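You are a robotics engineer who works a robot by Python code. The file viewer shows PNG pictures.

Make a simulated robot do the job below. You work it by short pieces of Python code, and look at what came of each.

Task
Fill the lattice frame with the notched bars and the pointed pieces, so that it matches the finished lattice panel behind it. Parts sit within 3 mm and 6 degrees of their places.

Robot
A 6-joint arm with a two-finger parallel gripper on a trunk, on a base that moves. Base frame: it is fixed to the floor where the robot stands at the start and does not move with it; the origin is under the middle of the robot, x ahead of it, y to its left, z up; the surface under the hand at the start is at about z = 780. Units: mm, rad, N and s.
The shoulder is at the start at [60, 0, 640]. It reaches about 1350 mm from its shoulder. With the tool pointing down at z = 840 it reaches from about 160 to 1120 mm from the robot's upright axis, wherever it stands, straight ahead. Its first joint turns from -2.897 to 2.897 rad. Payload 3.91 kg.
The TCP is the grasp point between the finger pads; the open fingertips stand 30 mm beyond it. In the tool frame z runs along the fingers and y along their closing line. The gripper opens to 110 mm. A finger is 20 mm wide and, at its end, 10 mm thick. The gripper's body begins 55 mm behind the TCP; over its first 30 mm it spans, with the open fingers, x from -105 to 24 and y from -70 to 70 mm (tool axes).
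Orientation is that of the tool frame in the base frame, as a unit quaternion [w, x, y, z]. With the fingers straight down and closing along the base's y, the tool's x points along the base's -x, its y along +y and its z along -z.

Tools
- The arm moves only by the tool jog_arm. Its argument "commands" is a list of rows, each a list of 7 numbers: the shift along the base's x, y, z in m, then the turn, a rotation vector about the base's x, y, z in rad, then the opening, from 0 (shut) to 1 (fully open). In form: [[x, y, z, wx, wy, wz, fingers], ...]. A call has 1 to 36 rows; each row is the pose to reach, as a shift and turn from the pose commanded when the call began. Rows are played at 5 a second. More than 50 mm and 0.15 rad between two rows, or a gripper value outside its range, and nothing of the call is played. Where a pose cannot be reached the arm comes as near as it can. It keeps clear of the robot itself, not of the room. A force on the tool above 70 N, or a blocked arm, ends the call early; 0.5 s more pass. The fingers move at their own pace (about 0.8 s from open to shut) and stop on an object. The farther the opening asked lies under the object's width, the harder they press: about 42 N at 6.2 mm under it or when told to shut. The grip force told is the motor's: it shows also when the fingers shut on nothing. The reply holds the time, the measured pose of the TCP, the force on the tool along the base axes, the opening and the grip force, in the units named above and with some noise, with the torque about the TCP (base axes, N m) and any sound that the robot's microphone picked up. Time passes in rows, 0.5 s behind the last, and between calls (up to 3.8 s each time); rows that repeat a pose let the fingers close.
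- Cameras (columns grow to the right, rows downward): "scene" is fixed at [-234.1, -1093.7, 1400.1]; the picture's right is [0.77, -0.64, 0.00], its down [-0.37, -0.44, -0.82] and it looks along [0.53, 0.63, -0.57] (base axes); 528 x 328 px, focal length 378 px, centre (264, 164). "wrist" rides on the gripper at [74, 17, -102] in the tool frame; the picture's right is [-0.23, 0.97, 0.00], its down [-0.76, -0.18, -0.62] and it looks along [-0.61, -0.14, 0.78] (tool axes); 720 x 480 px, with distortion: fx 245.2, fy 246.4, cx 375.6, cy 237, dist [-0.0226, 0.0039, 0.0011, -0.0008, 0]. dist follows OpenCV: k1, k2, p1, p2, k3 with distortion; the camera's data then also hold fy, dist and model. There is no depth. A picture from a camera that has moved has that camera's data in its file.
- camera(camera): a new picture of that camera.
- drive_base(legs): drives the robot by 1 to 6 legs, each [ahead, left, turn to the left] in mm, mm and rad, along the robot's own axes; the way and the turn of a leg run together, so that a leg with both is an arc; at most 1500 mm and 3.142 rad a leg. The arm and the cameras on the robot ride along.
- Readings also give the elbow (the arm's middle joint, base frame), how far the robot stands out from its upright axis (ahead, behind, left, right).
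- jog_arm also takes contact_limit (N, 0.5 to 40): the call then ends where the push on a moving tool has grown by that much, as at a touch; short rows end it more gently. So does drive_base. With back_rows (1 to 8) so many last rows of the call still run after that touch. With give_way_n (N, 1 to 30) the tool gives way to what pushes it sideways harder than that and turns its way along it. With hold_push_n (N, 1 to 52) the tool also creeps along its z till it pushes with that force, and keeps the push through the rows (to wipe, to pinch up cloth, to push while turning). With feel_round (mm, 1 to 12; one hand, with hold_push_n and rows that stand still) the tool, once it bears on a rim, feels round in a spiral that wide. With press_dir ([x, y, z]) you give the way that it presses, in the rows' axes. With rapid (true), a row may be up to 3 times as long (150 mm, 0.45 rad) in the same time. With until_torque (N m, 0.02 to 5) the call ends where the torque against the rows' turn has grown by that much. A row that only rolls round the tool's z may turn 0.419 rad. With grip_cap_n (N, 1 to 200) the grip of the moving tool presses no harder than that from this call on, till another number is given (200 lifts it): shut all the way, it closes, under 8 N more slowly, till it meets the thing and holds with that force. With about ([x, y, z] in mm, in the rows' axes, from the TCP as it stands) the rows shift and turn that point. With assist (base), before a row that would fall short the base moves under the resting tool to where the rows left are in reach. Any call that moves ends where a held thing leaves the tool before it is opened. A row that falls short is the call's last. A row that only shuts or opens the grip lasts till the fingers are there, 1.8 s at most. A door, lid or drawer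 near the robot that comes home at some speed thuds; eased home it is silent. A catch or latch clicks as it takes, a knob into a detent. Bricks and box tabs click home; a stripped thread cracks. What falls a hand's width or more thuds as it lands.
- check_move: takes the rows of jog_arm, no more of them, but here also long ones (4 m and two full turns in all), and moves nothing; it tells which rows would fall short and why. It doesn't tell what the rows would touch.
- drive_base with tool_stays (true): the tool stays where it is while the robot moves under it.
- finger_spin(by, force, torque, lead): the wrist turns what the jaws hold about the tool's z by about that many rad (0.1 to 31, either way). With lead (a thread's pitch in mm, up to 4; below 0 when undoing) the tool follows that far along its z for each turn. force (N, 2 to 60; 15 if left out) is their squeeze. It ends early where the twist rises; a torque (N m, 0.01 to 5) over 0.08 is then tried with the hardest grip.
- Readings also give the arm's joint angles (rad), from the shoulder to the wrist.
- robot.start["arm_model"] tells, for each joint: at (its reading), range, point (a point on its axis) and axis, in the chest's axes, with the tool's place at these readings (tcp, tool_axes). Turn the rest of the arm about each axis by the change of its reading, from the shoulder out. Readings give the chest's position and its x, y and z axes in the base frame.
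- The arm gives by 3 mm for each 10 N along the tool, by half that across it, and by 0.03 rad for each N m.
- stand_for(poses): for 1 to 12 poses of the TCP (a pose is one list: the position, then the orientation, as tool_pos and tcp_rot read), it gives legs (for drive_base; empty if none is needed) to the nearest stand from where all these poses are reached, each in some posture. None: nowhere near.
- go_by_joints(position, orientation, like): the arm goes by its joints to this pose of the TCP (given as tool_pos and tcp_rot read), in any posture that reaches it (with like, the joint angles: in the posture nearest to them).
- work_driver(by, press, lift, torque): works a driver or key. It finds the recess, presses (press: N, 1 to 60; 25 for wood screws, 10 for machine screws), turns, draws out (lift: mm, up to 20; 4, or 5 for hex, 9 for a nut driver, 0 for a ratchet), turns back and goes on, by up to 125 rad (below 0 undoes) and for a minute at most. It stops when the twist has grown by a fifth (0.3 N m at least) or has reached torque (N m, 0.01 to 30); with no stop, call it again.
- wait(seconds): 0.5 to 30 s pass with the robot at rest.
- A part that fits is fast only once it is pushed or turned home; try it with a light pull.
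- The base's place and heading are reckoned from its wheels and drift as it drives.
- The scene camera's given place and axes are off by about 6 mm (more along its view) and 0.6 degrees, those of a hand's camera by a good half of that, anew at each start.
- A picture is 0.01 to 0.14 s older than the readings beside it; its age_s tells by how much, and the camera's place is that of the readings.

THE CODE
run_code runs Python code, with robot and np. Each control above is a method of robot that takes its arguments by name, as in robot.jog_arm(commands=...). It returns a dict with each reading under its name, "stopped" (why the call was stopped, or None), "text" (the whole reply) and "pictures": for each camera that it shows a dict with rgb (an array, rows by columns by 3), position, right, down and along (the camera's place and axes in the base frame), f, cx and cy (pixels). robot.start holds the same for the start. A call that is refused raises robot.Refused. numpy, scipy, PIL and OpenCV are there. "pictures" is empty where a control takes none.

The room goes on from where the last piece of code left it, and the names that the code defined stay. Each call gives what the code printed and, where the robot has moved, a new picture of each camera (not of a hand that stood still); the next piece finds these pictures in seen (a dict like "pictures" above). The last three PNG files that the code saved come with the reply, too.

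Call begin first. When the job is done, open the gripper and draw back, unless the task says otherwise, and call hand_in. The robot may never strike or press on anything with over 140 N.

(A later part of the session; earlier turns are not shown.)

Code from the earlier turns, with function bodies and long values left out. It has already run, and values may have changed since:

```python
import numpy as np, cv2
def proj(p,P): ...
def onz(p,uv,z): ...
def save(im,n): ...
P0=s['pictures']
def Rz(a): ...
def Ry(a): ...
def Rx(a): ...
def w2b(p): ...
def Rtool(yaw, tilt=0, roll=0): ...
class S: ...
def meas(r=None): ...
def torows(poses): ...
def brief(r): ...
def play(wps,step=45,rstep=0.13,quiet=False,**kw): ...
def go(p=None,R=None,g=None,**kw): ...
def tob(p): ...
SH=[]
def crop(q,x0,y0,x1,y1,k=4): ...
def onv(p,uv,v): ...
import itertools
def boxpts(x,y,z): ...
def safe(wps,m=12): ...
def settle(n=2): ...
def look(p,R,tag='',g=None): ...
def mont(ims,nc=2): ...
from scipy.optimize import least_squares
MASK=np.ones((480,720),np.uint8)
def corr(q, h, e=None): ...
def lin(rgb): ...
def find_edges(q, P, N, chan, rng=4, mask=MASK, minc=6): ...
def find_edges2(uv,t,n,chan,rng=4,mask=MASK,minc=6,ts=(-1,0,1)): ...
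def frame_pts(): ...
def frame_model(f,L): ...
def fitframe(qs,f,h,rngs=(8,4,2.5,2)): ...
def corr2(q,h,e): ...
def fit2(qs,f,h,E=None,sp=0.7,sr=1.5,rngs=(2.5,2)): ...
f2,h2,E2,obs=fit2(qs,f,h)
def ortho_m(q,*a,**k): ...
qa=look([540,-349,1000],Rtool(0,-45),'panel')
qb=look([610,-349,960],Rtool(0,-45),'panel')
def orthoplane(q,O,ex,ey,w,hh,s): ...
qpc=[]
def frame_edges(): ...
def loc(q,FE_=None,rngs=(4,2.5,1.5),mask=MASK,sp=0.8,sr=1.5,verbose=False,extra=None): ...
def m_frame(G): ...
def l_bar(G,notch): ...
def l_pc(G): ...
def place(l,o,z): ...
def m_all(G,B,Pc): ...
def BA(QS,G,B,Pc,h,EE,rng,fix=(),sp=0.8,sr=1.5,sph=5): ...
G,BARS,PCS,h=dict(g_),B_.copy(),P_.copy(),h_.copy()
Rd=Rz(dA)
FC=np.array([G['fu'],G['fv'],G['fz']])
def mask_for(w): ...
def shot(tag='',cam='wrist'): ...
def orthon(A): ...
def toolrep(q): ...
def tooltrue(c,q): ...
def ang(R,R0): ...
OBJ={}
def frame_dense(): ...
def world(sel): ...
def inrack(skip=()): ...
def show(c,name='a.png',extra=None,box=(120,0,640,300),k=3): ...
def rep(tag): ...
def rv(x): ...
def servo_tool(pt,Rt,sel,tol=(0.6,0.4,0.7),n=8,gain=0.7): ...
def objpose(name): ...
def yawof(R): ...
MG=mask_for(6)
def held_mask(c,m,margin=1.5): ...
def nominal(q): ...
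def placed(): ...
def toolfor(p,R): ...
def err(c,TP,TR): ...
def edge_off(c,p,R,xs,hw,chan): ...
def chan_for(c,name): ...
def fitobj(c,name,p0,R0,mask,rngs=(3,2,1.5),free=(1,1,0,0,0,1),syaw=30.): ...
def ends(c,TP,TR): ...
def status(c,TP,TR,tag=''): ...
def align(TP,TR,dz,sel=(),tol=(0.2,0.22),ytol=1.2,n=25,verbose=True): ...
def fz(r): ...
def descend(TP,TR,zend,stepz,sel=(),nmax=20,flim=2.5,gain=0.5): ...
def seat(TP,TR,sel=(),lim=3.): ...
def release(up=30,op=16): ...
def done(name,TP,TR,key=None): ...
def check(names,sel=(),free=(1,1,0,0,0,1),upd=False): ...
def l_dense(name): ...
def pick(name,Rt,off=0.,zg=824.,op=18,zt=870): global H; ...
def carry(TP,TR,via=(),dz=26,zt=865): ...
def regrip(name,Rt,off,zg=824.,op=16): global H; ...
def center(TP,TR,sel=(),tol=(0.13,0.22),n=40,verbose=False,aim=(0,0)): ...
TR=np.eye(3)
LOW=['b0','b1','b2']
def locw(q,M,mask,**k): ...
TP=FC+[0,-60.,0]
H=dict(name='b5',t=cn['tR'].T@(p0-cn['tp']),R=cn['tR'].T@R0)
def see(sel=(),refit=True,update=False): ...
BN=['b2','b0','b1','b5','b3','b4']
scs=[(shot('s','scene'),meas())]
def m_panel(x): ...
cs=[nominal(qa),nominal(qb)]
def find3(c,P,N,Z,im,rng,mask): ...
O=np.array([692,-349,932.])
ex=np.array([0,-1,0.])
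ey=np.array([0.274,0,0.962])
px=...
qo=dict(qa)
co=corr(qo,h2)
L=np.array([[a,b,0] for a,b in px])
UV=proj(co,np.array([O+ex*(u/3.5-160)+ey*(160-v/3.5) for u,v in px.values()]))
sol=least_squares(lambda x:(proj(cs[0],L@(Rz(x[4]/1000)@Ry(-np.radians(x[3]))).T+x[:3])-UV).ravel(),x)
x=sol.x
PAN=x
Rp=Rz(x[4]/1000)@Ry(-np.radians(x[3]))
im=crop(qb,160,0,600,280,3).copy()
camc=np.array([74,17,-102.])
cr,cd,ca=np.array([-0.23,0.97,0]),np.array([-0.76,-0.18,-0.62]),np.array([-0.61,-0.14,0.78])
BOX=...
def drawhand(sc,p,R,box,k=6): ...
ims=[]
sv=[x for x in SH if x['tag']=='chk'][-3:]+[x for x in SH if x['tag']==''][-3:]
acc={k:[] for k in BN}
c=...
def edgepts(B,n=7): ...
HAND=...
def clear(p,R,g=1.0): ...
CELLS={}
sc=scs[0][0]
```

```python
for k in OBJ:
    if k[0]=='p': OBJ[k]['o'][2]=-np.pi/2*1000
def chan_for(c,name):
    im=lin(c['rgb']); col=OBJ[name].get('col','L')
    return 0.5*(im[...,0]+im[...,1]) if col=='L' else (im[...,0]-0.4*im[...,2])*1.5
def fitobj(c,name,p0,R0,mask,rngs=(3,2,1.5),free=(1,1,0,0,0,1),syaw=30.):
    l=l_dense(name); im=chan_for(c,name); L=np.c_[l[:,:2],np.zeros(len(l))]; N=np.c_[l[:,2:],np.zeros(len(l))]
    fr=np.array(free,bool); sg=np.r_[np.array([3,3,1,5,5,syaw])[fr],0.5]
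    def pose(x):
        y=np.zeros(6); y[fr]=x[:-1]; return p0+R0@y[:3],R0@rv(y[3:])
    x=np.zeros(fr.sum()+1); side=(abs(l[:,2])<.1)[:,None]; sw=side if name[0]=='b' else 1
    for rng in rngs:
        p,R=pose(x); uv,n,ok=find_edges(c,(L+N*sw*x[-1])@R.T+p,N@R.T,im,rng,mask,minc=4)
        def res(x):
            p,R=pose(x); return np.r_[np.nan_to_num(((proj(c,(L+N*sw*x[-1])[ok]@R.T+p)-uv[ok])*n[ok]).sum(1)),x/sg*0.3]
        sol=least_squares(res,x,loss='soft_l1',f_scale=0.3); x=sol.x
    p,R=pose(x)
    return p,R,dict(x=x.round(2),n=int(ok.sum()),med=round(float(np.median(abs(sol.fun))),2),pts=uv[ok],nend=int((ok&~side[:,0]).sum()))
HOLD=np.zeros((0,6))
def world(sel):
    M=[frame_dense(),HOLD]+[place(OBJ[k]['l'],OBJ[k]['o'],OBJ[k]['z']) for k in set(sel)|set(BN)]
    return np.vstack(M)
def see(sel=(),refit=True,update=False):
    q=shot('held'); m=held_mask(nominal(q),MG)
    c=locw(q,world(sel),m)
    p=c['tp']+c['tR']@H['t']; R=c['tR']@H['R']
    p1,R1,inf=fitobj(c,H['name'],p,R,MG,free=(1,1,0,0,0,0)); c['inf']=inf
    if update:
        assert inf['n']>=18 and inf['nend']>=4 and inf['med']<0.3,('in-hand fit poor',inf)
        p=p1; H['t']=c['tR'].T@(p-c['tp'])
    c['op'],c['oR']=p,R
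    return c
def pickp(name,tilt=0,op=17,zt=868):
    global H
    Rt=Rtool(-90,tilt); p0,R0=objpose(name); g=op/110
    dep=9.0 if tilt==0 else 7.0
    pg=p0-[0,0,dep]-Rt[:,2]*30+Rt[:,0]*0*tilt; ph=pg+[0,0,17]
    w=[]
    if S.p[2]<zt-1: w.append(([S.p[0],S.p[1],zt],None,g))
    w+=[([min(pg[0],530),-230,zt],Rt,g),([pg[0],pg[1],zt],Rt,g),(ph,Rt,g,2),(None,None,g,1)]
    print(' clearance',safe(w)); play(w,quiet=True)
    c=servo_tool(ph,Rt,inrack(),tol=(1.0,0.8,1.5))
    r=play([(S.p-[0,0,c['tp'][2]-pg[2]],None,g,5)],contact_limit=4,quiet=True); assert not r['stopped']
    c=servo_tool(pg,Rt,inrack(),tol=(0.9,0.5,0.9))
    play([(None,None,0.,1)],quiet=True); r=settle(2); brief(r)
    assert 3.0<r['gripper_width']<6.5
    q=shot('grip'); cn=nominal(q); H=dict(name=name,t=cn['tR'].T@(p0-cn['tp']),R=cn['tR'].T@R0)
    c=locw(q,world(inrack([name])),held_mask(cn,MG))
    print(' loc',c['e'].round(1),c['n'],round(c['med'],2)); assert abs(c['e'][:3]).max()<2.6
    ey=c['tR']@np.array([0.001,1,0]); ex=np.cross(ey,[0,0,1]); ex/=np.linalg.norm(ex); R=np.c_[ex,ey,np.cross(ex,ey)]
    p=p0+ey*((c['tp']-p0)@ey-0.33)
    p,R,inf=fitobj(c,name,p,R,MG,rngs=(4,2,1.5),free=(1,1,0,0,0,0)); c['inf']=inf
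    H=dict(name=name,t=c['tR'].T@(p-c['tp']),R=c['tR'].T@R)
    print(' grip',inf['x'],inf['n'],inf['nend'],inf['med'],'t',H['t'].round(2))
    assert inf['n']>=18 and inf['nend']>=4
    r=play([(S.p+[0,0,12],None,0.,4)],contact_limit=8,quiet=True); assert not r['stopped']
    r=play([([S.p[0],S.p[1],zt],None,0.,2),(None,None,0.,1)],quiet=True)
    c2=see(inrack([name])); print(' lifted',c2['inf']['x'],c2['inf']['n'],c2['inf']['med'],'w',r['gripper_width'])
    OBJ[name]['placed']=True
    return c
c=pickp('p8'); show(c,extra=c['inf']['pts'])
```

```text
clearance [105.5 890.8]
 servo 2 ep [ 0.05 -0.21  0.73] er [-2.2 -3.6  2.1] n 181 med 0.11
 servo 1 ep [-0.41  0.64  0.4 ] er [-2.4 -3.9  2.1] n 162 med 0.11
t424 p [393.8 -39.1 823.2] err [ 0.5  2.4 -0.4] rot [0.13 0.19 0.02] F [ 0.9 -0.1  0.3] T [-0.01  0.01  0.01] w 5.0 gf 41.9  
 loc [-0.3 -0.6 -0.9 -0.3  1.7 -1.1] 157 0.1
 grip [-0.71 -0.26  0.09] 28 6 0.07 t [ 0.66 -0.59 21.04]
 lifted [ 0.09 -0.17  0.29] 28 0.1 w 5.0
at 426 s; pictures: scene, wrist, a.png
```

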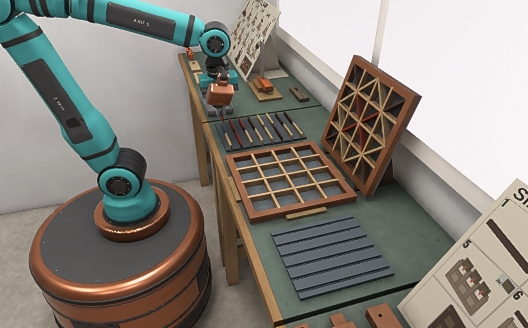

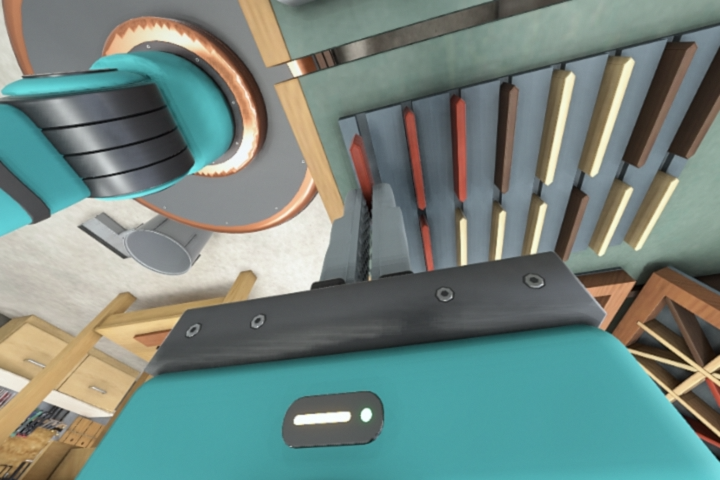

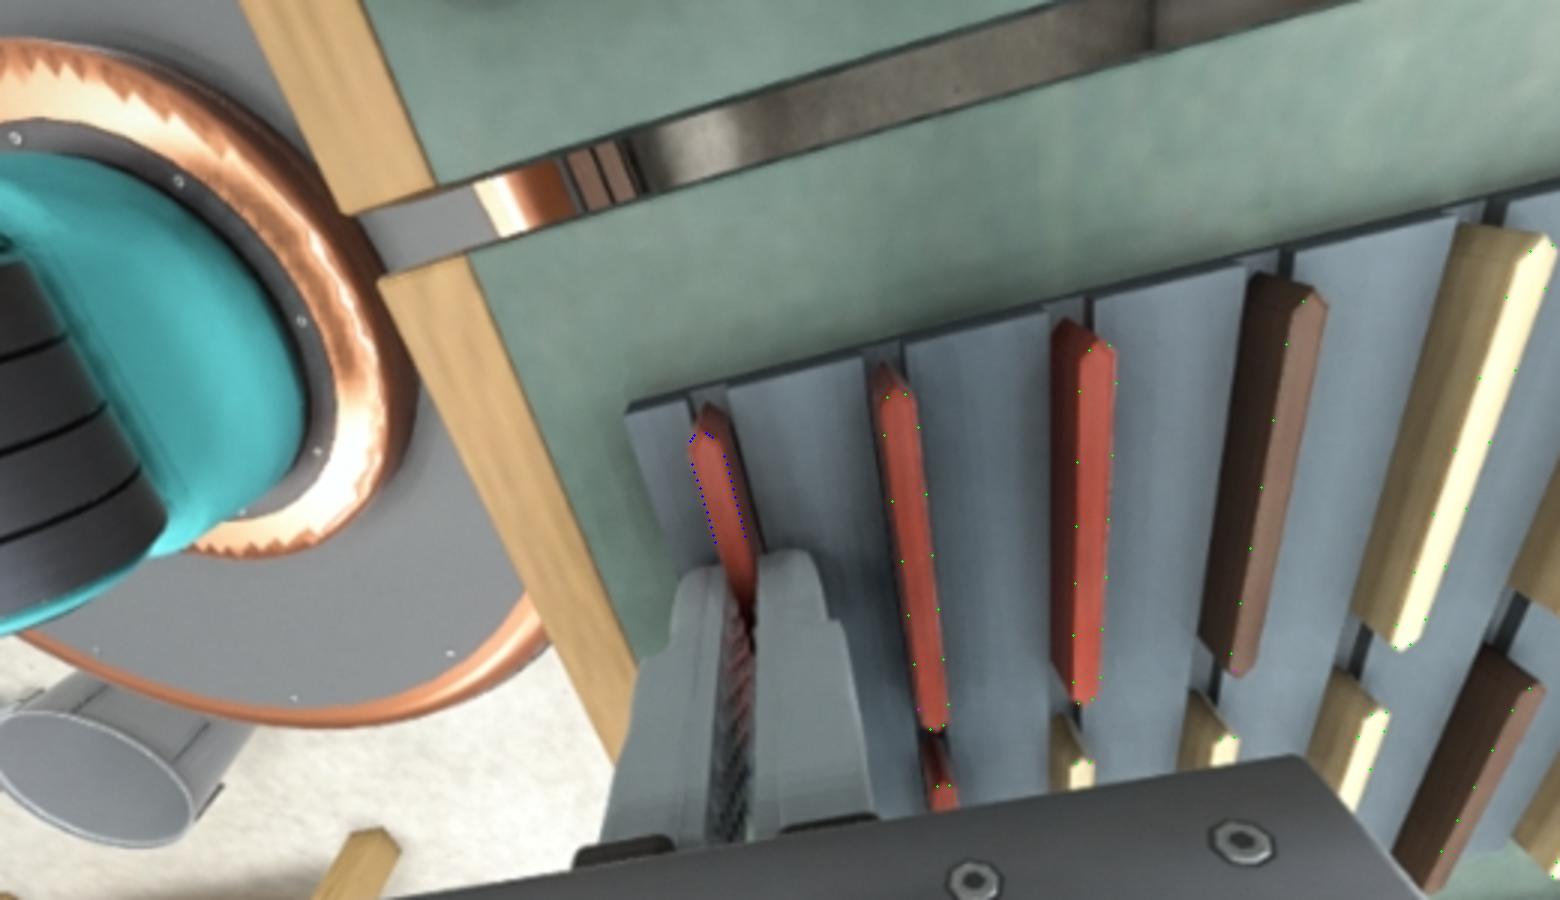

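```python
def fixy():
    H['t']=H['t']+H['R'][:,1]*((-0.35-H['t'][1])/H['R'][1,1])
def barline(k,t):
    p,R=objpose(k); return p+R[:,0]*t
def cell_target(a,b):
    us={-120:FC[0]-120.05,120:FC[0]+120.05,-60:barline('b2',-b)[0],0:barline('b0',-b)[0],60:barline('b1',-b)[0]}
    vs={-120:FC[1]-120.05,120:FC[1]+120.05,-60:barline('b5',a)[1],0:barline('b3',a)[1],60:barline('b4',a)[1]}
    return np.array([(us[a-30]+us[a+30])/2,(vs[b-30]+vs[b+30])/2,802.8]),Rz(np.radians(CELLS[(a,b)][0]))
def to_cell(cell,zt=868):
    global TP,TR
    assert OBJ[H['name']]['col']==CELLS[cell][1] and cell not in USED
    fixy(); TP,TR=cell_target(*cell)
    p1,R1=toolfor(TP+[0,0,27],TR)
    w=[([min(S.p[0],520),max(S.p[1]-60,-200),zt],None,0.),([min(p1[0],520),-260,zt],R1,0.),([p1[0],p1[1],zt],R1,0.),(p1,R1,0.,3),(None,None,0.,1)]
    print(' clearance',safe(w)); play(w,step=40,rstep=0.12,quiet=True)
    c=see(); status(c,TP,TR,' hover')
    c,ok=align(TP,TR,21.9,tol=(0.3,0.35),ytol=6,verbose=False); status(c,TP,TR,' aligned %s'%ok)
    return c,ok
USED={}
c,ok=to_cell((-30,30)); show(c,'a.png',extra=c['inf']['pts'])
if ok: c,ok=descend(TP,TR,15,1.3)
if ok: c,ok=descend(TP,TR,0.5,3.0)
print(ok); show(c,'b.png',extra=c['inf']['pts'])
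```

```text
clearance [111.1 900.7]
 hover x -1.16 y 0.78 0.86 z 27.0 26.6 roll -4 | inhand [-0.15 -0.25  0.11] | F [-1.1  0.1 -1.3] T [-0.01  0.01  0.03] n 459 
 aligned True x -0.27 y -0.18 -0.09 z 22.2 21.8 roll -4 | inhand [-0.08 -0.24  0.12] | F [-0.7  0.6  0.1] T [ 0.02 -0.03  0.  ] n 451 
 dn0 x -0.11 y -0.19 -0.10 z 20.8 20.4 roll -4 | inhand [-0.12 -0.26  0.11] | F [ 0.2  0.5 -0.6] T [0.01 0.02 0.  ] n 449 
 dn1 x 0.07 y -0.21 -0.12 z 19.4 19.1 roll -4 | inhand [-0.1  -0.23  0.12] | F [ 0.5 -0.3 -0.8] T [-0.01  0.01  0.02] n 443 
 dn2 x 0.25 y -0.22 -0.13 z 18.1 17.7 roll -4 | inhand [-0.11 -0.24  0.12] | F [ 0.7 -0.2 -0.2] T [-0.01  0.02 -0.03] n 439 
 dn3 x 0.42 y -0.23 -0.15 z 16.8 16.4 roll -4 | inhand [-0.12 -0.24  0.12] | F [-0.9  0.4 -0.6] T [-0.01  0.01 -0.02] n 437 
 dn4 x 0.15 y 0.57 0.69 z 15.4 15.1 roll -4 | inhand [-0.16 -0.23  0.13] | F [ 0.2  0.4 -0.1] T [0.02 0.05 0.  ] n 431 
 dn0 x -0.35 y -0.01 0.12 z 13.1 12.6 roll -4 | inhand [ 0.09 -0.22  0.11] | F [-0.3  0.   0.2] T [ 0.01 -0.    0.  ] n 420 
 dn1 x -0.54 y -0.30 -0.20 z 10.1 9.4 roll -5 | inhand [ 0.22 -0.19  0.12] | F [ 0.6 -0.  -0.4] T [-0.   -0.01 -0.01] n 407 
 dn2 x -0.29 y 0.28 0.41 z 7.3 6.6 roll -5 | inhand [ 0.11 -0.21  0.1 ] | F [ 0.1 -0.2 -0.2] T [-0.   -0.01  0.02] n 402 
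 dn3 x 0.09 y 0.27 0.38 z 4.6 3.9 roll -5 | inhand [ 0.12 -0.21  0.07] | F [0.2 1.4 0.2] T [ 0.03 -0.02  0.03] n 389 
 dn4 x 0.43 y 0.15 0.26 z 1.3 0.6 roll -5 | inhand [ 0.27 -0.22  0.02] | F [ 0.8 -0.5 -0.4] T [ 0.01 -0.01  0.  ] n 378 
 dn5 x 0.72 y 0.09 0.20 z 0.6 -0.2 roll -5 | inhand [ 0.27 -0.21  0.02] | F [-0.6  0.4 -0.9] T [-0.02 -0.01  0.01] n 376 
True
at 443 s; pictures: scene, wrist, a.png, b.png
```

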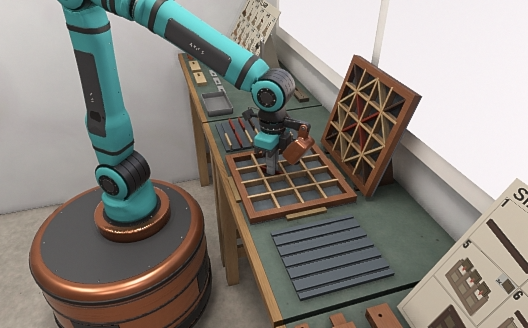

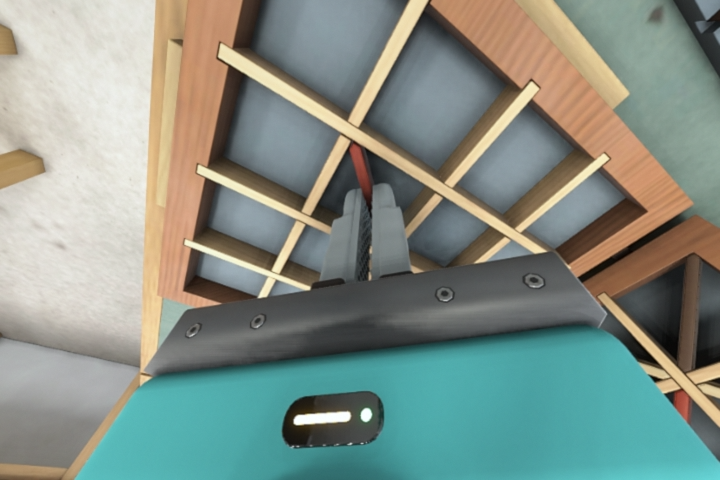

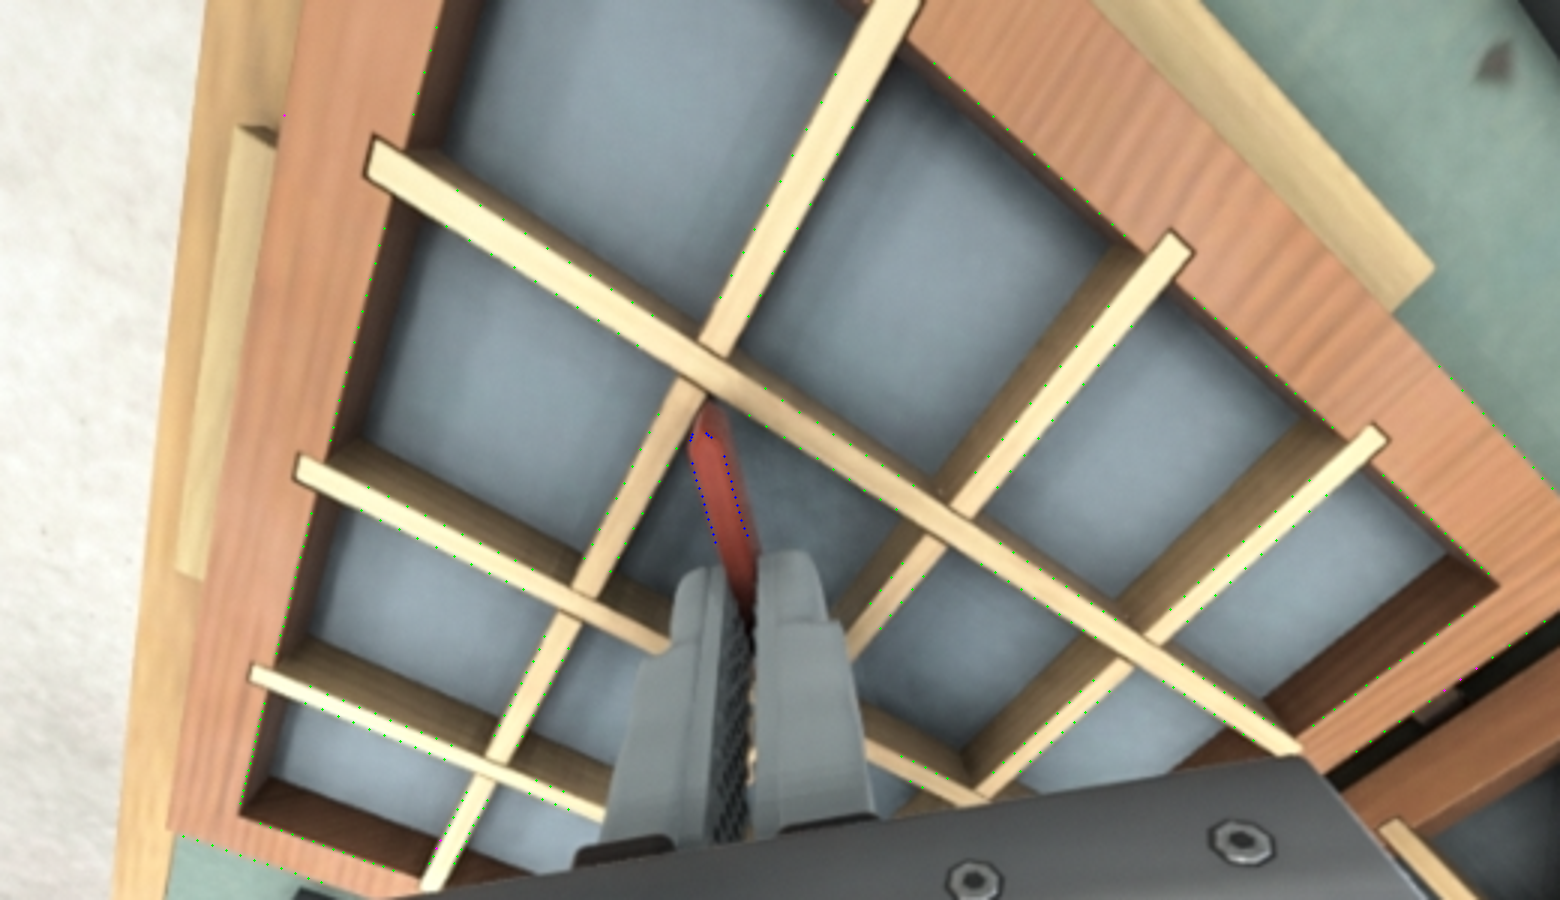

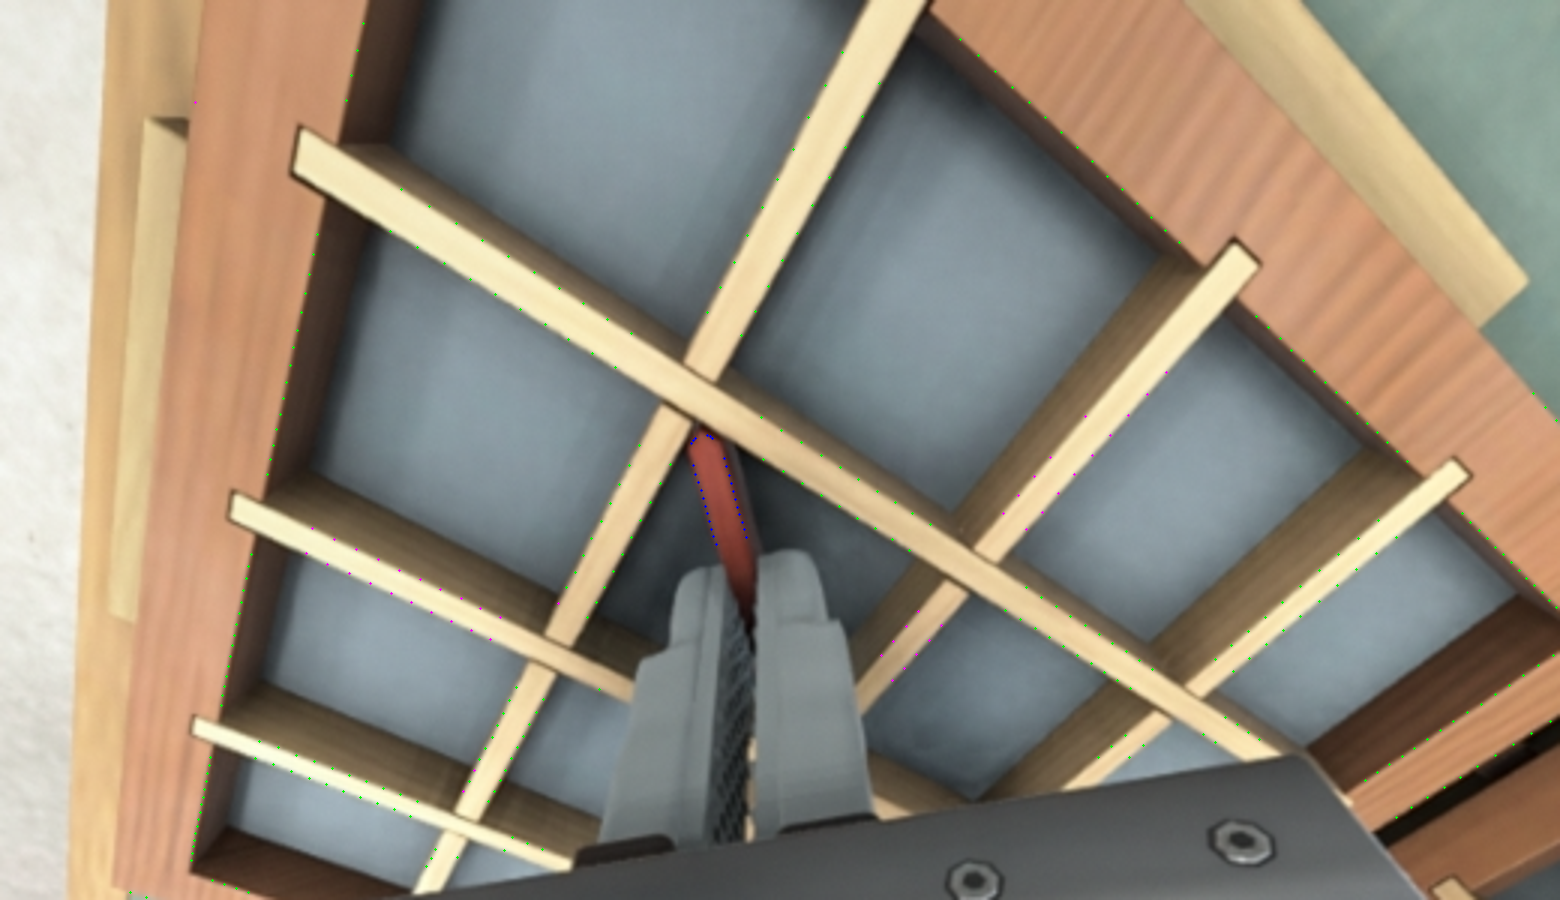

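```python
NOM={'b2':(FC[0]-60.04,FC[1],-np.pi/2*1000),'b0':(FC[0],FC[1],-np.pi/2*1000),'b1':(FC[0]+60.04,FC[1],-np.pi/2*1000),'b5':(FC[0],FC[1]-60.04,0),'b3':(FC[0],FC[1],0),'b4':(FC[0],FC[1]+60.04,0)}
def update_bars(q,m,verbose=True):
    c=locw(q,frame_dense(),m); out=[]
    if c['n']<60: print(' few frame points',c['n']); return c
    im=lin(q['rgb'])[...,0]
    for k in BN:
        l=OBJ[k]['l']; o=OBJ[k]['o'].copy(); M=place(l,o,OBJ[k]['z'])
        uv,n,ok=find_edges(c,M[:,:3],M[:,3:],im,2.0,m)
        if ok.sum()>=10:
            def ob(x): return o+np.r_[Rz(o[2]/1000)[:2,1]*x[0],x[1]]
            def res(x): return np.r_[((proj(c,place(l,ob(x),OBJ[k]['z'])[ok,:3])-uv[ok])*n[ok]).sum(1),x/[0.3,1.5]*0.15]
            OBJ[k]['o']=ob(least_squares(res,np.zeros(2),loss='soft_l1',f_scale=0.3).x)
        d=OBJ[k]['o']-NOM[k]; out.append('%s %.2f/%.1f'%(k,d[0] if k in LOW else d[1],d[2]))
    if verbose: print(' bars',' '.join(out))
    return c
def to_cell(cell,zt=868):
    global TP,TR
    assert OBJ[H['name']]['col']==CELLS[cell][1] and cell not in USED
    fixy(); TP,TR=cell_target(*cell)
    p1,R1=toolfor(TP+[0,0,27],TR)
    w=[([min(S.p[0],520),max(S.p[1]-60,-200),zt],None,0.),([min(p1[0],520),-260,zt],R1,0.),([p1[0],p1[1],zt],R1,0.),(p1,R1,0.,3),(None,None,0.,1)]
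    print(' clearance',safe(w)); play(w,step=40,rstep=0.12,quiet=True)
    q=shot('hov'); update_bars(q,held_mask(nominal(q),MG,3)); TP,TR=cell_target(*cell)
    c=see(); status(c,TP,TR,' hover'); assert c['inf']['n']>=12 and abs(c['inf']['x'][0])<0.6
    c,ok=align(TP,TR,21.9,tol=(0.3,0.35),ytol=6,verbose=False); status(c,TP,TR,' aligned %s'%ok)
    return c,ok
def descend(TP,TR,zend,stepz,sel=(),nmax=20,flim=2.5,gain=0.5,verbose=False):
    c=see(sel); e=ends(c,TP,TR); log=[]
    for k in range(nmax):
        m=e.mean(0)
        if m[2]<zend+0.4: break
        d=TR@np.array([-gain*m[0],-gain*m[1],-min(stepz,m[2]-zend+0.3)])
        r=play([(S.p+d,None,S.g,max(1,int(round(stepz)))),(None,None,S.g,3)],quiet=True)
        c=see(sel); e=ends(c,TP,TR); log.append('(%.1f %.1f %.1f F%.1f)'%(*e.mean(0),fz(r)))
        if fz(r)>flim: print(' ',*log); status(c,TP,TR,' FORCE'); return c,False
    print(' ',*log)
    return c,True
def finish(cell):
    for k in range(4):
        r=play([(S.p-[0,0,0.7],None,S.g,1),(None,None,S.g,3)],quiet=True)
        if fz(r)>1.5: break
    c=see(); e=status(c,TP,TR,' seated'); assert abs(e[:,2]).max()<1.3
    play([(None,None,14/110,1),(None,None,14/110,1)],quiet=True)
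    play([(S.p+[0,0,12],None,S.g,4),([S.p[0],S.p[1],868],None,S.g,1),(None,None,S.g,2)],quiet=True)
    nme=H['name']; done(nme,TP,TR); USED[cell]=nme
    q=shot('chk'); m=mask_for(14); c=locw(q,world([]),m)
    p,R,inf=fitobj(c,nme,*objpose(nme),m); print(' placed',nme,cell,inf['x'],inf['n'],inf['med']); c['inf']=inf
    return c
def insert(cell):
    c,ok=to_cell(cell)
    if ok: c,ok=descend(TP,TR,16,1.3)
    if ok: c,ok=descend(TP,TR,0.8,3.0)
    if ok: c=finish(cell)
    return c,ok
c=finish((-30,30))
c=pickp('p9'); c,ok=insert((-30,-30)); print(ok); show(c,extra=c['inf']['pts'])
```

```text
seated x 0.89 y 0.08 0.19 z -0.1 -0.7 roll -5 | inhand [ 0.3  -0.24  0.  ] | F [-0.6 -1.   1.4] T [-0.01 -0.09  0.02] n 376 
 placed p8 (-30, 30) [ 1.29 -0.36  0.17  0.05] 67 0.09
 clearance [120.  890.8]
 servo 1 ep [-0.29 -0.03  0.57] er [-0.5 -1.5  3.1] n 131 med 0.10
 servo 1 ep [-0.05  0.89 -0.22] er [-0.3 -1.9  3.8] n 122 med 0.11
t454 p [425.8 -39.2 824.7] err [-0.6  1.9  0.5] rot [ 0.06  0.1  -0.14] F [0.  0.4 0.1] T [ 0.01 -0.02 -0.02] w 4.7 gf 42.5  
 loc [ 0.   0.3  0.8 -0.5  0.7 -1. ] 113 0.1
 grip [-0.25 -0.25  0.06] 28 6 0.03 t [ 0.36 -0.58 21.56]
 lifted [-0.14 -0.15  0.19] 28 0.11 w 4.7
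 clearance [110.9 901.4]
 bars b2 -0.28/0.8 b0 0.43/1.7 b1 -0.11/2.8 b5 -0.12/-1.8 b3 0.11/0.2 b4 0.24/-1.8
 hover x 0.28 y 0.79 0.46 z 26.4 26.1 roll 0 | inhand [-0.19 -0.2   0.12] | F [ 0.2 -0.4 -0.3] T [-0.03 -0.02 -0.02] n 480 
 aligned True x -0.07 y 0.34 0.01 z 22.1 21.8 roll 0 | inhand [-0.14 -0.18  0.13] | F [ 0.1  0.3 -0.6] T [0.03 0.01 0.03] n 475 
  (-0.1 -0.0 20.6 F-0.2) (-0.1 -0.2 19.2 F0.2) (0.7 0.1 17.8 F0.3) (-0.2 -0.5 16.5 F-0.1) (-0.7 0.0 16.0 F-0.1)
  (0.2 -0.1 12.3 F-0.1) (0.2 -0.5 9.5 F-0.2) (0.8 0.2 6.8 F-0.5) (0.1 0.7 3.4 F-0.3) (0.4 -0.5 0.2 F0.0)
 seated x 0.28 y -0.50 -0.78 z -0.3 -0.4 roll 1 | inhand [ 0.68 -0.13 -0.01] | F [-0.2  1.3  3.3] T [-0.01  0.01  0.01] n 397 
 placed p9 (-30, -30) [ 1.24 -0.67 -6.36  0.06] 63 0.1
True
at 485 s; pictures: scene, wrist, a.png
```

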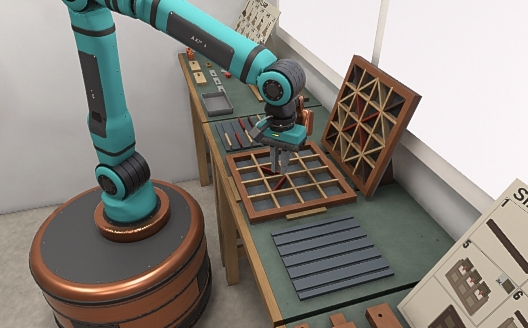

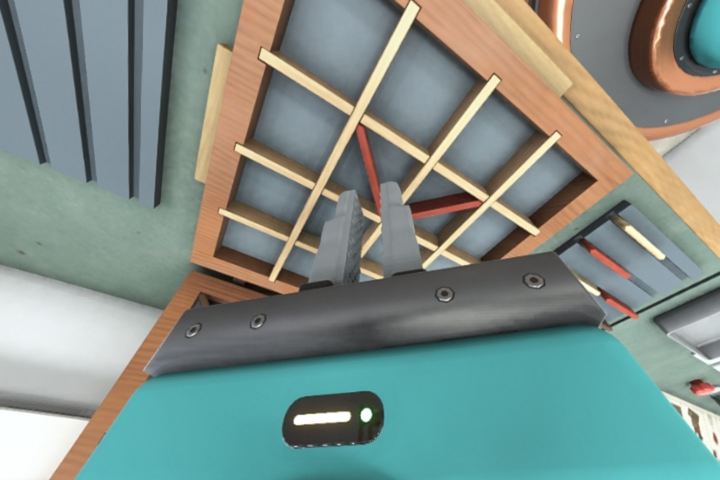

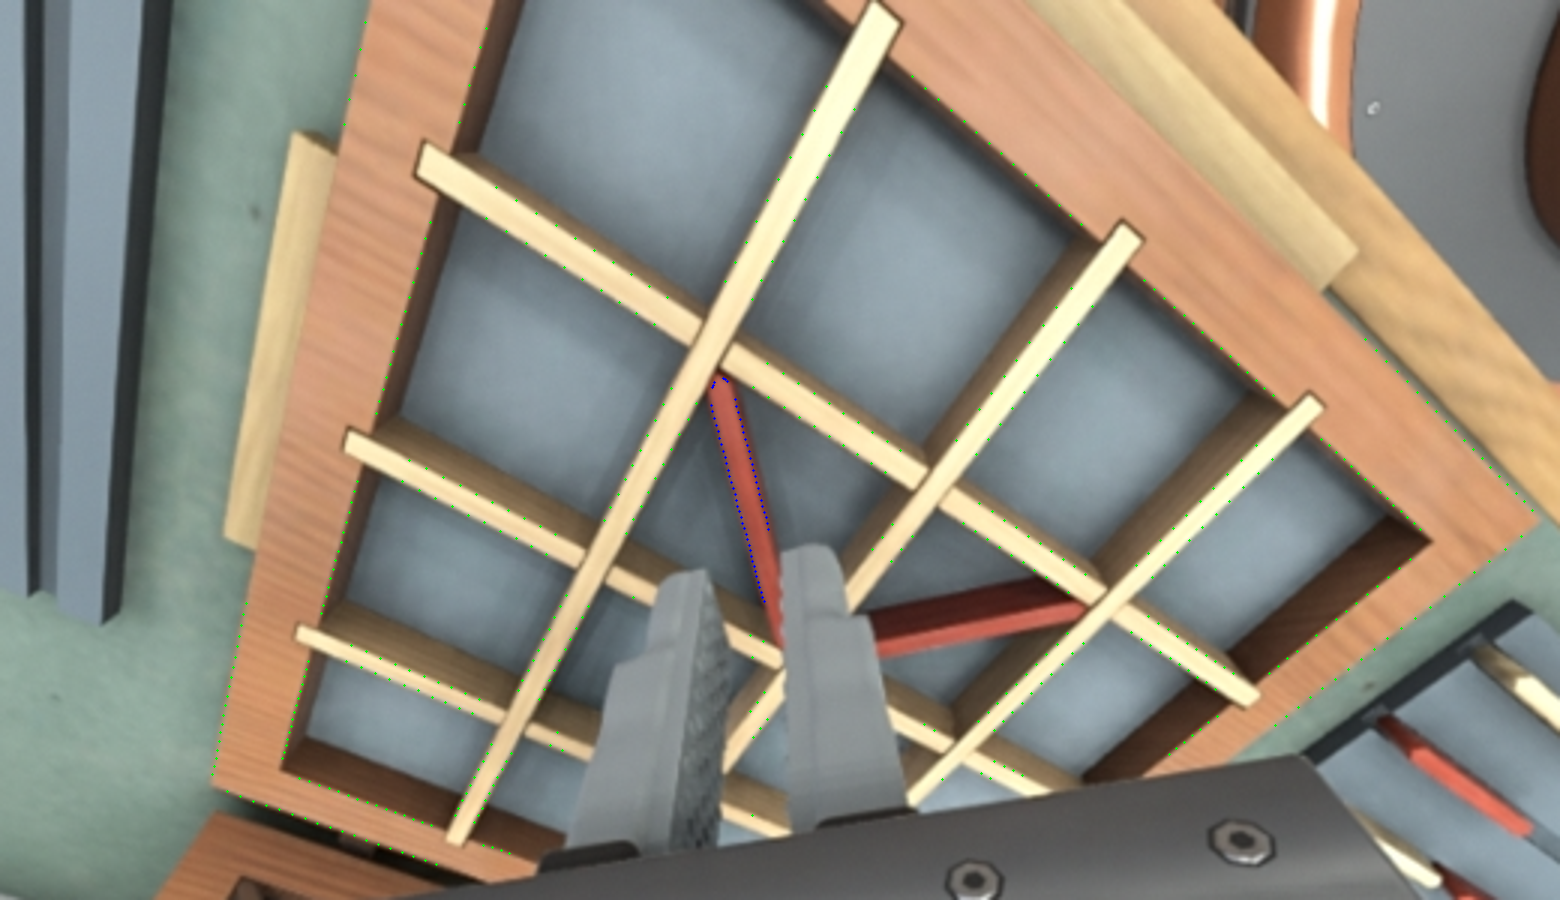

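```python
c=pickp('p10'); c,ok=insert((30,30)); print(ok)
assert ok
go([480,-200,880],Rtool(-45),quiet=True)
qh=[look([430,-70,875],Rtool(-90)),look([450,-30,860],Rtool(-90)),look([430,-60,880],Rtool(-45))]
ch=[locw(q,world(inrack()),mask_for(14)) for q in qh]
save(np.hstack([ortho_m(c,365,645,-190,30,789,2.3,20) for c in ch]),'a.png')
```

```text
clearance [106.1 890.8]
 servo 0 ep [ 0.25  0.16 -0.56] er [ 4.9  2.2 -1.4] n 99 med 0.10
 servo 1 ep [ 0.09 -0.49  0.21] er [ 3.5  2.5 -1.5] n 89 med 0.10
t494 p [457.9 -38.4 824.6] err [-0.5  2.2  0.8] rot [-0.16 -0.03  0.18] F [ 0.3 -1.   0.8] T [-0.02 -0.01  0.  ] w 4.8 gf 41.8  
 loc [-1.4 -0.2  0.1  0.1 -0.4  1.2] 85 0.1
 grip [ 0.08 -0.26  0.07] 26 6 0.09 t [-0.94 -0.59 21.58]
 lifted [-0.43 -0.18  0.17] 26 0.1 w 4.8
 clearance [ 55.1 901.5]
 bars b2 -0.25/0.8 b0 0.50/-0.1 b1 -0.01/1.0 b5 -0.20/-2.1 b3 0.17/-0.4 b4 0.26/-0.9
 hover x 1.13 y 0.66 0.64 z 27.2 27.2 roll -1 | inhand [-0.86  0.56  0.82] | F [-0.4  1.   0.8] T [0.01 0.03 0.  ] n 477 
Traceback (most recent call last):
  File "code48", line 2, in <module>
    c=pickp('p10'); c,ok=insert((30,30)); print(ok)
                         ~~~~~~^^^^^^^^^
  File "code47", line 51, in insert
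    c,ok=to_cell(cell)
         ~~~~~~~^^^^^^
  File "code47", line 25, in to_cell
    c=see(); status(c,TP,TR,' hover'); assert c['inf']['n']>=12 and abs(c['inf']['x'][0])<0.6
                                              ^^^^^^^^^^^^^^^^^^^^^^^^^^^^^^^^^^^^^^^^^^^^^^^
AssertionError
at 504 s; pictures: scene, wrist
```

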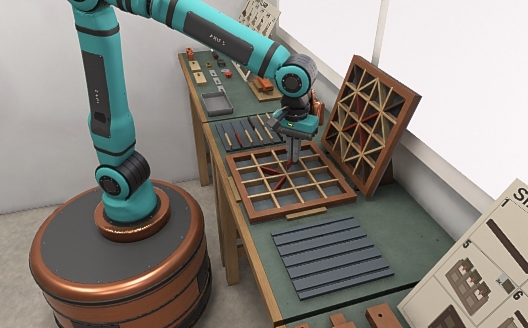

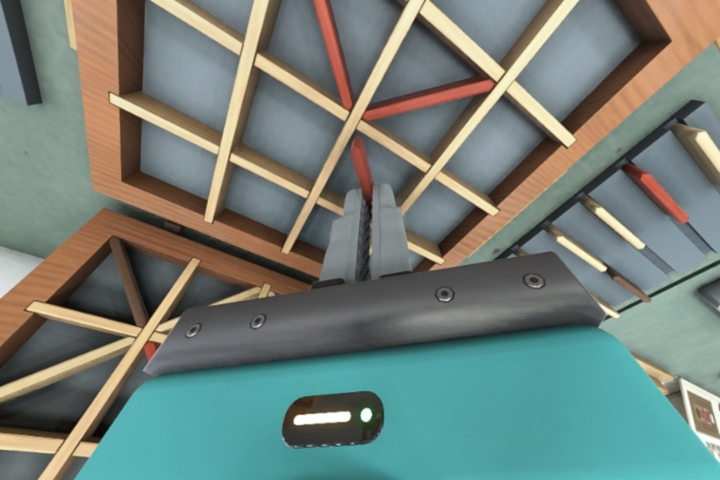

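```python
qg=[x for x in SH if x['tag']=='grip'][-1]; ims=[]
for q in (qg,SH[SH.index(qg)+1] if 0 else [x for x in SH if x['tag']=='held'][-2],SH[-1]):
    cn=nominal(q); p=cn['tp']+cn['tR']@H['t']; R=cn['tR']@H['R']
    box=(335,120,385,200); im=crop(q,*box,10).copy()
    for z in(0,-19.8):
        L=np.array([[-10,2.75,z],[-34.7,2.75,z],[-37.45,0,z],[-34.7,-2.75,z],[-10,-2.75,z]])
        for u in (proj(cn,L@R.T+p)-box[:2]+.5)*10: cv2.circle(im,tuple(u.round().astype(int)),3,(0,255,255) if z else (0,255,0),-1)
    ims.append(im)
save(np.hstack(ims),'a.png')
```

```text
at 504 s; pictures: a.png
```

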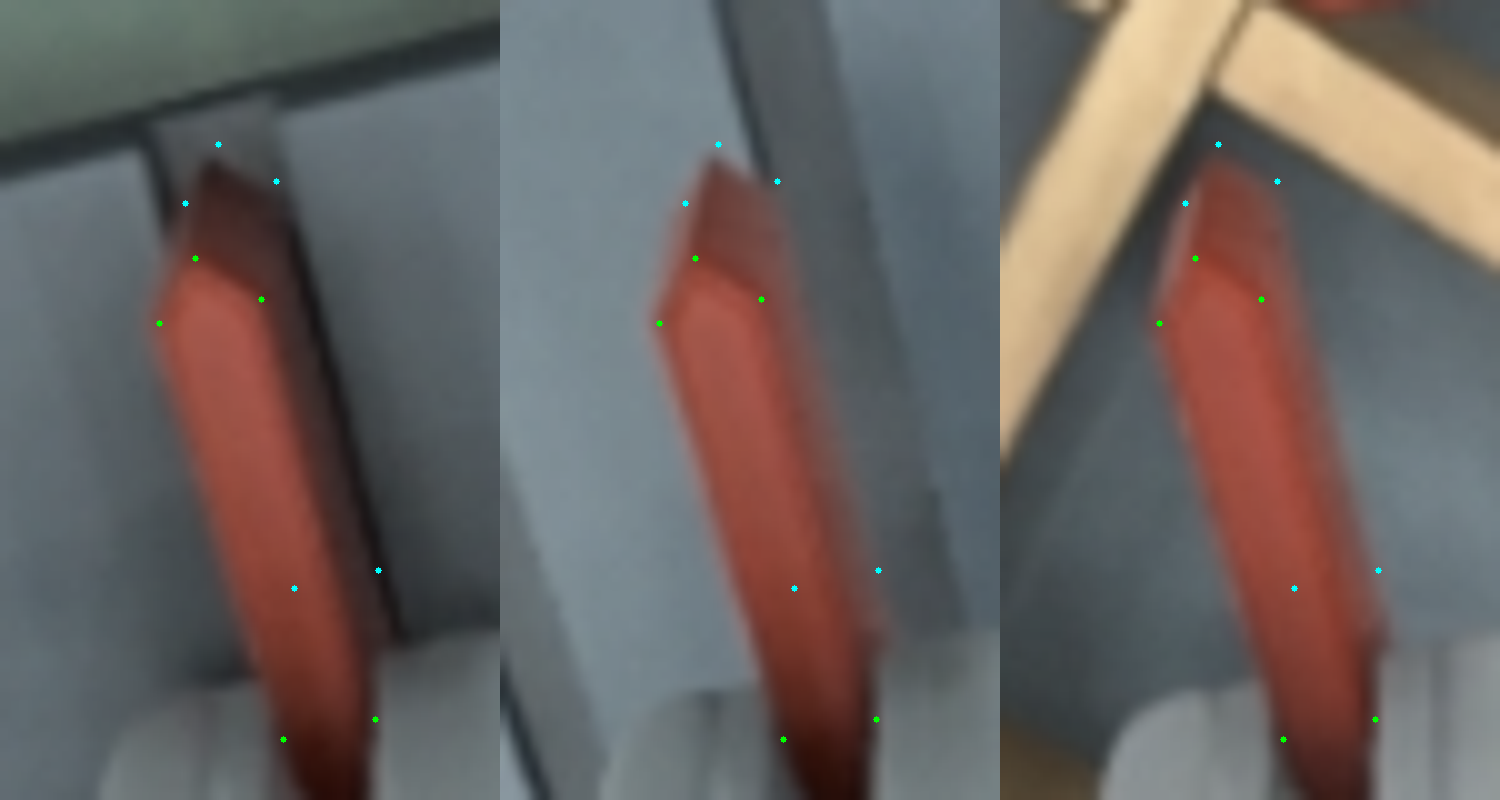

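```python
def see(sel=(),refit=True,update=False):
    q=shot('held'); m=held_mask(nominal(q),MG)
    c=locw(q,world(sel),m)
    p=c['tp']+c['tR']@H['t']; R=c['tR']@H['R']
    p1,R1,inf=fitobj(c,H['name'],p,R,MG,free=(1,1,0,0,0,0),rngs=(1.5,1.2)); c['inf']=inf
    c['op'],c['oR']=p,R
    return c
c,ok=align(TP,TR,21.9,tol=(0.3,0.35),ytol=6,verbose=False); status(c,TP,TR,' aligned %s'%ok)
if ok: c,ok=descend(TP,TR,16,1.3)
if ok: c,ok=descend(TP,TR,0.8,3.0)
assert ok
c=finish((30,30))
go([480,-200,880],Rtool(-45),quiet=True)
qh=[look([430,-70,875],Rtool(-90)),look([450,-30,860],Rtool(-90)),look([430,-60,880],Rtool(-45))]
ch=[locw(q,world(inrack()),mask_for(14)) for q in qh]
save(np.hstack([ortho_m(c,365,645,-190,30,789,2.3,20) for c in ch]),'a.png')
```

```text
aligned True x -0.04 y 0.26 0.23 z 22.4 22.5 roll -1 | inhand [-0.19 -0.16  0.12] | F [-0.4 -0.  -0.4] T [-0.02 -0.01 -0.02] n 477 
  (-0.0 0.0 21.0 F0.2) (0.5 -1.0 19.6 F-0.4) (-0.0 -0.3 19.2 F-0.3) (-0.5 0.1 17.1 F-0.2) (-0.9 0.4 16.5 F-0.1) (0.0 0.7 15.0 F0.0)
  (0.5 -0.5 12.3 F0.2) (0.1 -0.2 9.4 F-0.2) (0.6 0.4 6.3 F0.2) (-0.1 -0.5 2.5 F-0.1) (-0.6 0.2 1.1 F-0.1)
 seated x 0.33 y 0.35 0.36 z -0.7 -0.5 roll -1 | inhand [ 0.32 -0.21 -0.02] | F [-0.1  0.   3.9] T [ 0.03 -0.1  -0.03] n 409 
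 placed p10 (30, 30) [0.74 0.31 1.18 0.06] 63 0.1
t529 p [428.7 -68.6 875.1] err [-1.3  1.4  0.1] rot [-0.1   0.06 -0.14] F [ 0.3  0.6 -0.7] T [ 0.04 -0.    0.  ] w 13.7 gf 0.1  
t530 p [449.1 -28.4 860.2] err [-0.9  1.6  0.2] rot [-0.1   0.06 -0.14] F [0.5 0.5 0.1] T [0.01 0.02 0.01] w 13.7 gf 0.1  
t532 p [429.8 -57.4 879.8] err [-0.2  2.6 -0.2] rot [-0.09  0.13 -0.12] F [-0.3  0.7  0.6] T [ 0.01  0.01 -0.01] w 13.7 gf 0.0
at 532 s; pictures: scene, wrist, a.png
```

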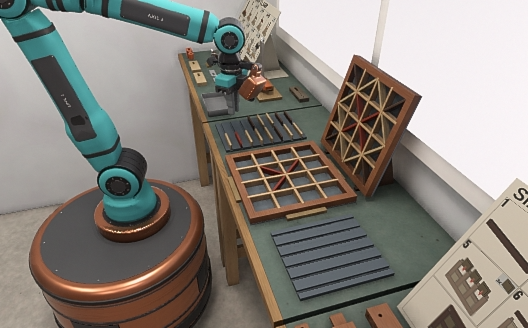

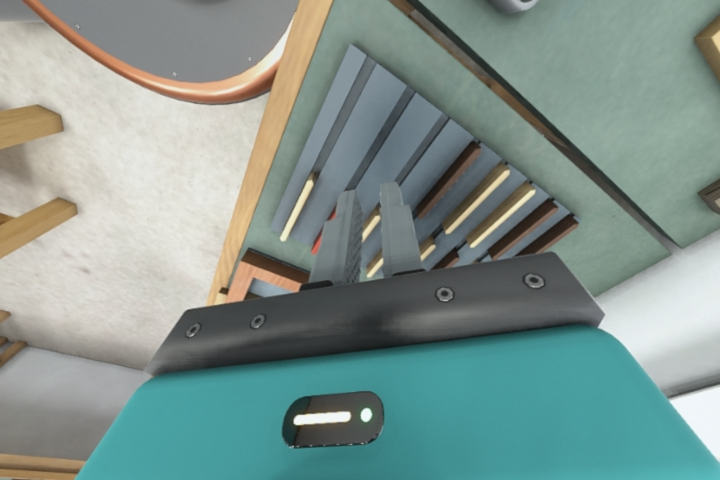

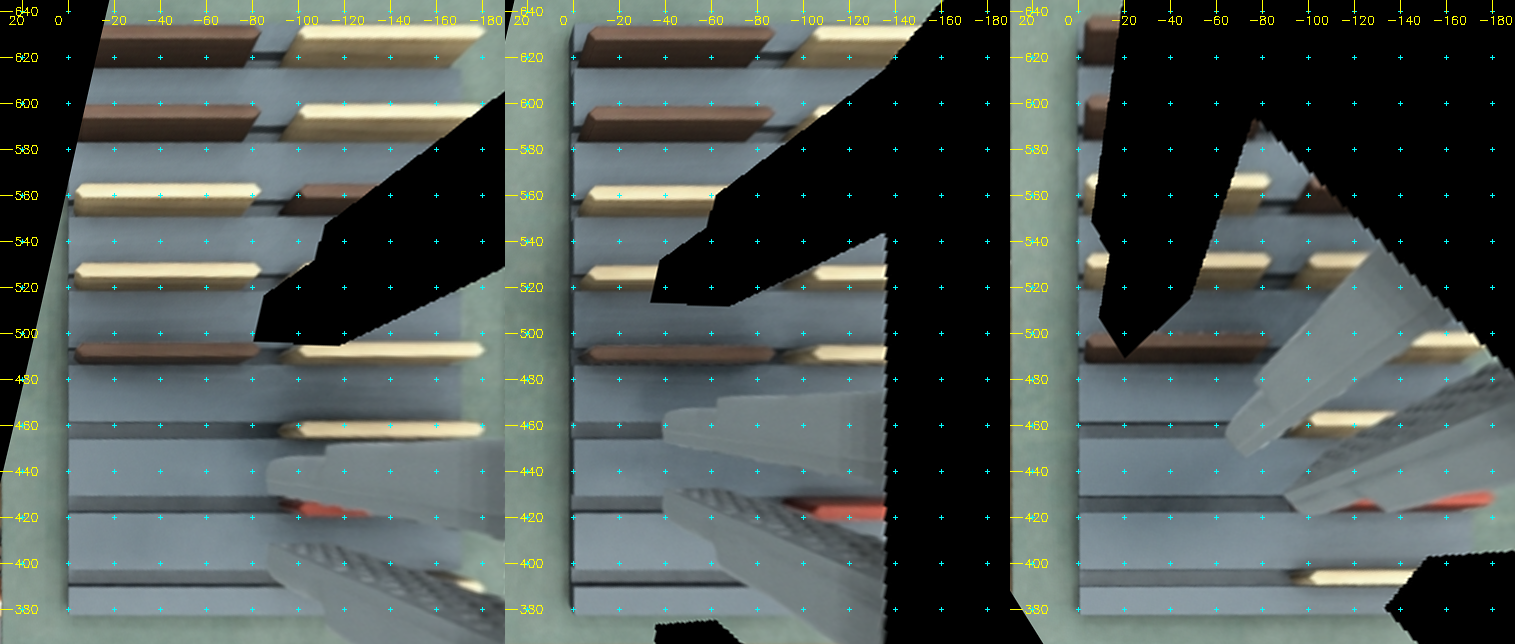

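```python
def hold_model(x):
    zh,gw,v0,v1=x; L=[]
    for k in range(16):
        u=PCS[k%8,0]/2+PCS[k%8+8,0]/2
        if OBJ['p%d'%k]['placed'] and H['name']!='p%d'%k or 'p%d'%k in USED.values():
            for v in (np.arange(-78,-3,7) if k>=8 else np.arange(-166,-88,7)): L+=[(u+gw,v,zh,-1,0,0),(u-gw,v,zh,1,0,0)]
    for k in range(7):
        for d in(9,16,23): L+=[(PCS[k,0]+d,v0,zh,0,1,0),(PCS[k,0]+d,v1,zh,0,1,0)]
    return np.array(L)
xh=np.array([789,3.6,-0.5,-171.])
ch2=ch+[locw(q,world(['p%d'%k for k in range(16)]),MASK) for q in qpc[1:3]]
for it in range(3):
    M=hold_model(xh); ob=[]
    for j,c in enumerate(ch2):
        uv,n,ok=find_edges(c,M[:,:3],M[:,3:],lin(c['rgb'])[...,0],2.5,mask_for(14) if j<3 else MASK,minc=4)
        if j>=3: ok&=M[:,3]==0
        ob.append((uv,n,ok))
    sol=least_squares(lambda x:np.concatenate([((proj(c,hold_model(x)[ok,:3])-uv[ok])*n[ok]).sum(1) for c,(uv,n,ok) in zip(ch2,ob)]),xh,loss='soft_l1',f_scale=0.3); xh=sol.x
    print(xh.round(2),len(sol.fun),np.median(abs(sol.fun)).round(2))
def world(sel):
    M=[frame_dense(),hold_model(xh)]+[place(OBJ[k]['l'],OBJ[k]['o'],OBJ[k]['z']) for k in set(sel)|set(BN)]
    return np.vstack(M)
c=pickp('p11',tilt=-20); show(c,extra=c['inf']['pts'])
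```

```text
[ 789.57    3.83    0.09 -170.22] 229 0.18
[ 789.57    3.82    0.09 -170.  ] 227 0.2
[ 789.58    3.82    0.09 -170.02] 227 0.2
 clearance [126.3 884.4]
 servo 1 ep [0.18 0.06 0.28] er [ 2.7 -2.5  0.7] n 182 med 0.11
 servo 4 ep [-0.43  0.09  0.34] er [ 3.4 -2.6  1.1] n 141 med 0.11
t540 p [490.  -27.6 825.3] err [0.3 2.  2. ] rot [-0.06  0.19  0.05] F [-0.4  0.1  0.8] T [-0.04  0.   -0.01] w 4.7 gf 42.4  
 loc [-0.1 -0.1 -1.  -0.6 -0.5  0.2] 152 0.11
 grip [ 0.49 -0.1   0.23] 15 3 0.15 t [-3.34 -0.43 23.34]
Traceback (most recent call last):
  File "code51", line 24, in <module>
    c=pickp('p11',tilt=-20); show(c,extra=c['inf']['pts'])
  File "code45", line 56, in pickp
    assert inf['n']>=18 and inf['nend']>=4
           ^^^^^^^^^^^^^^^^^^^^^^^^^^^^^^^
AssertionError
at 540 s; pictures: scene, wrist
```

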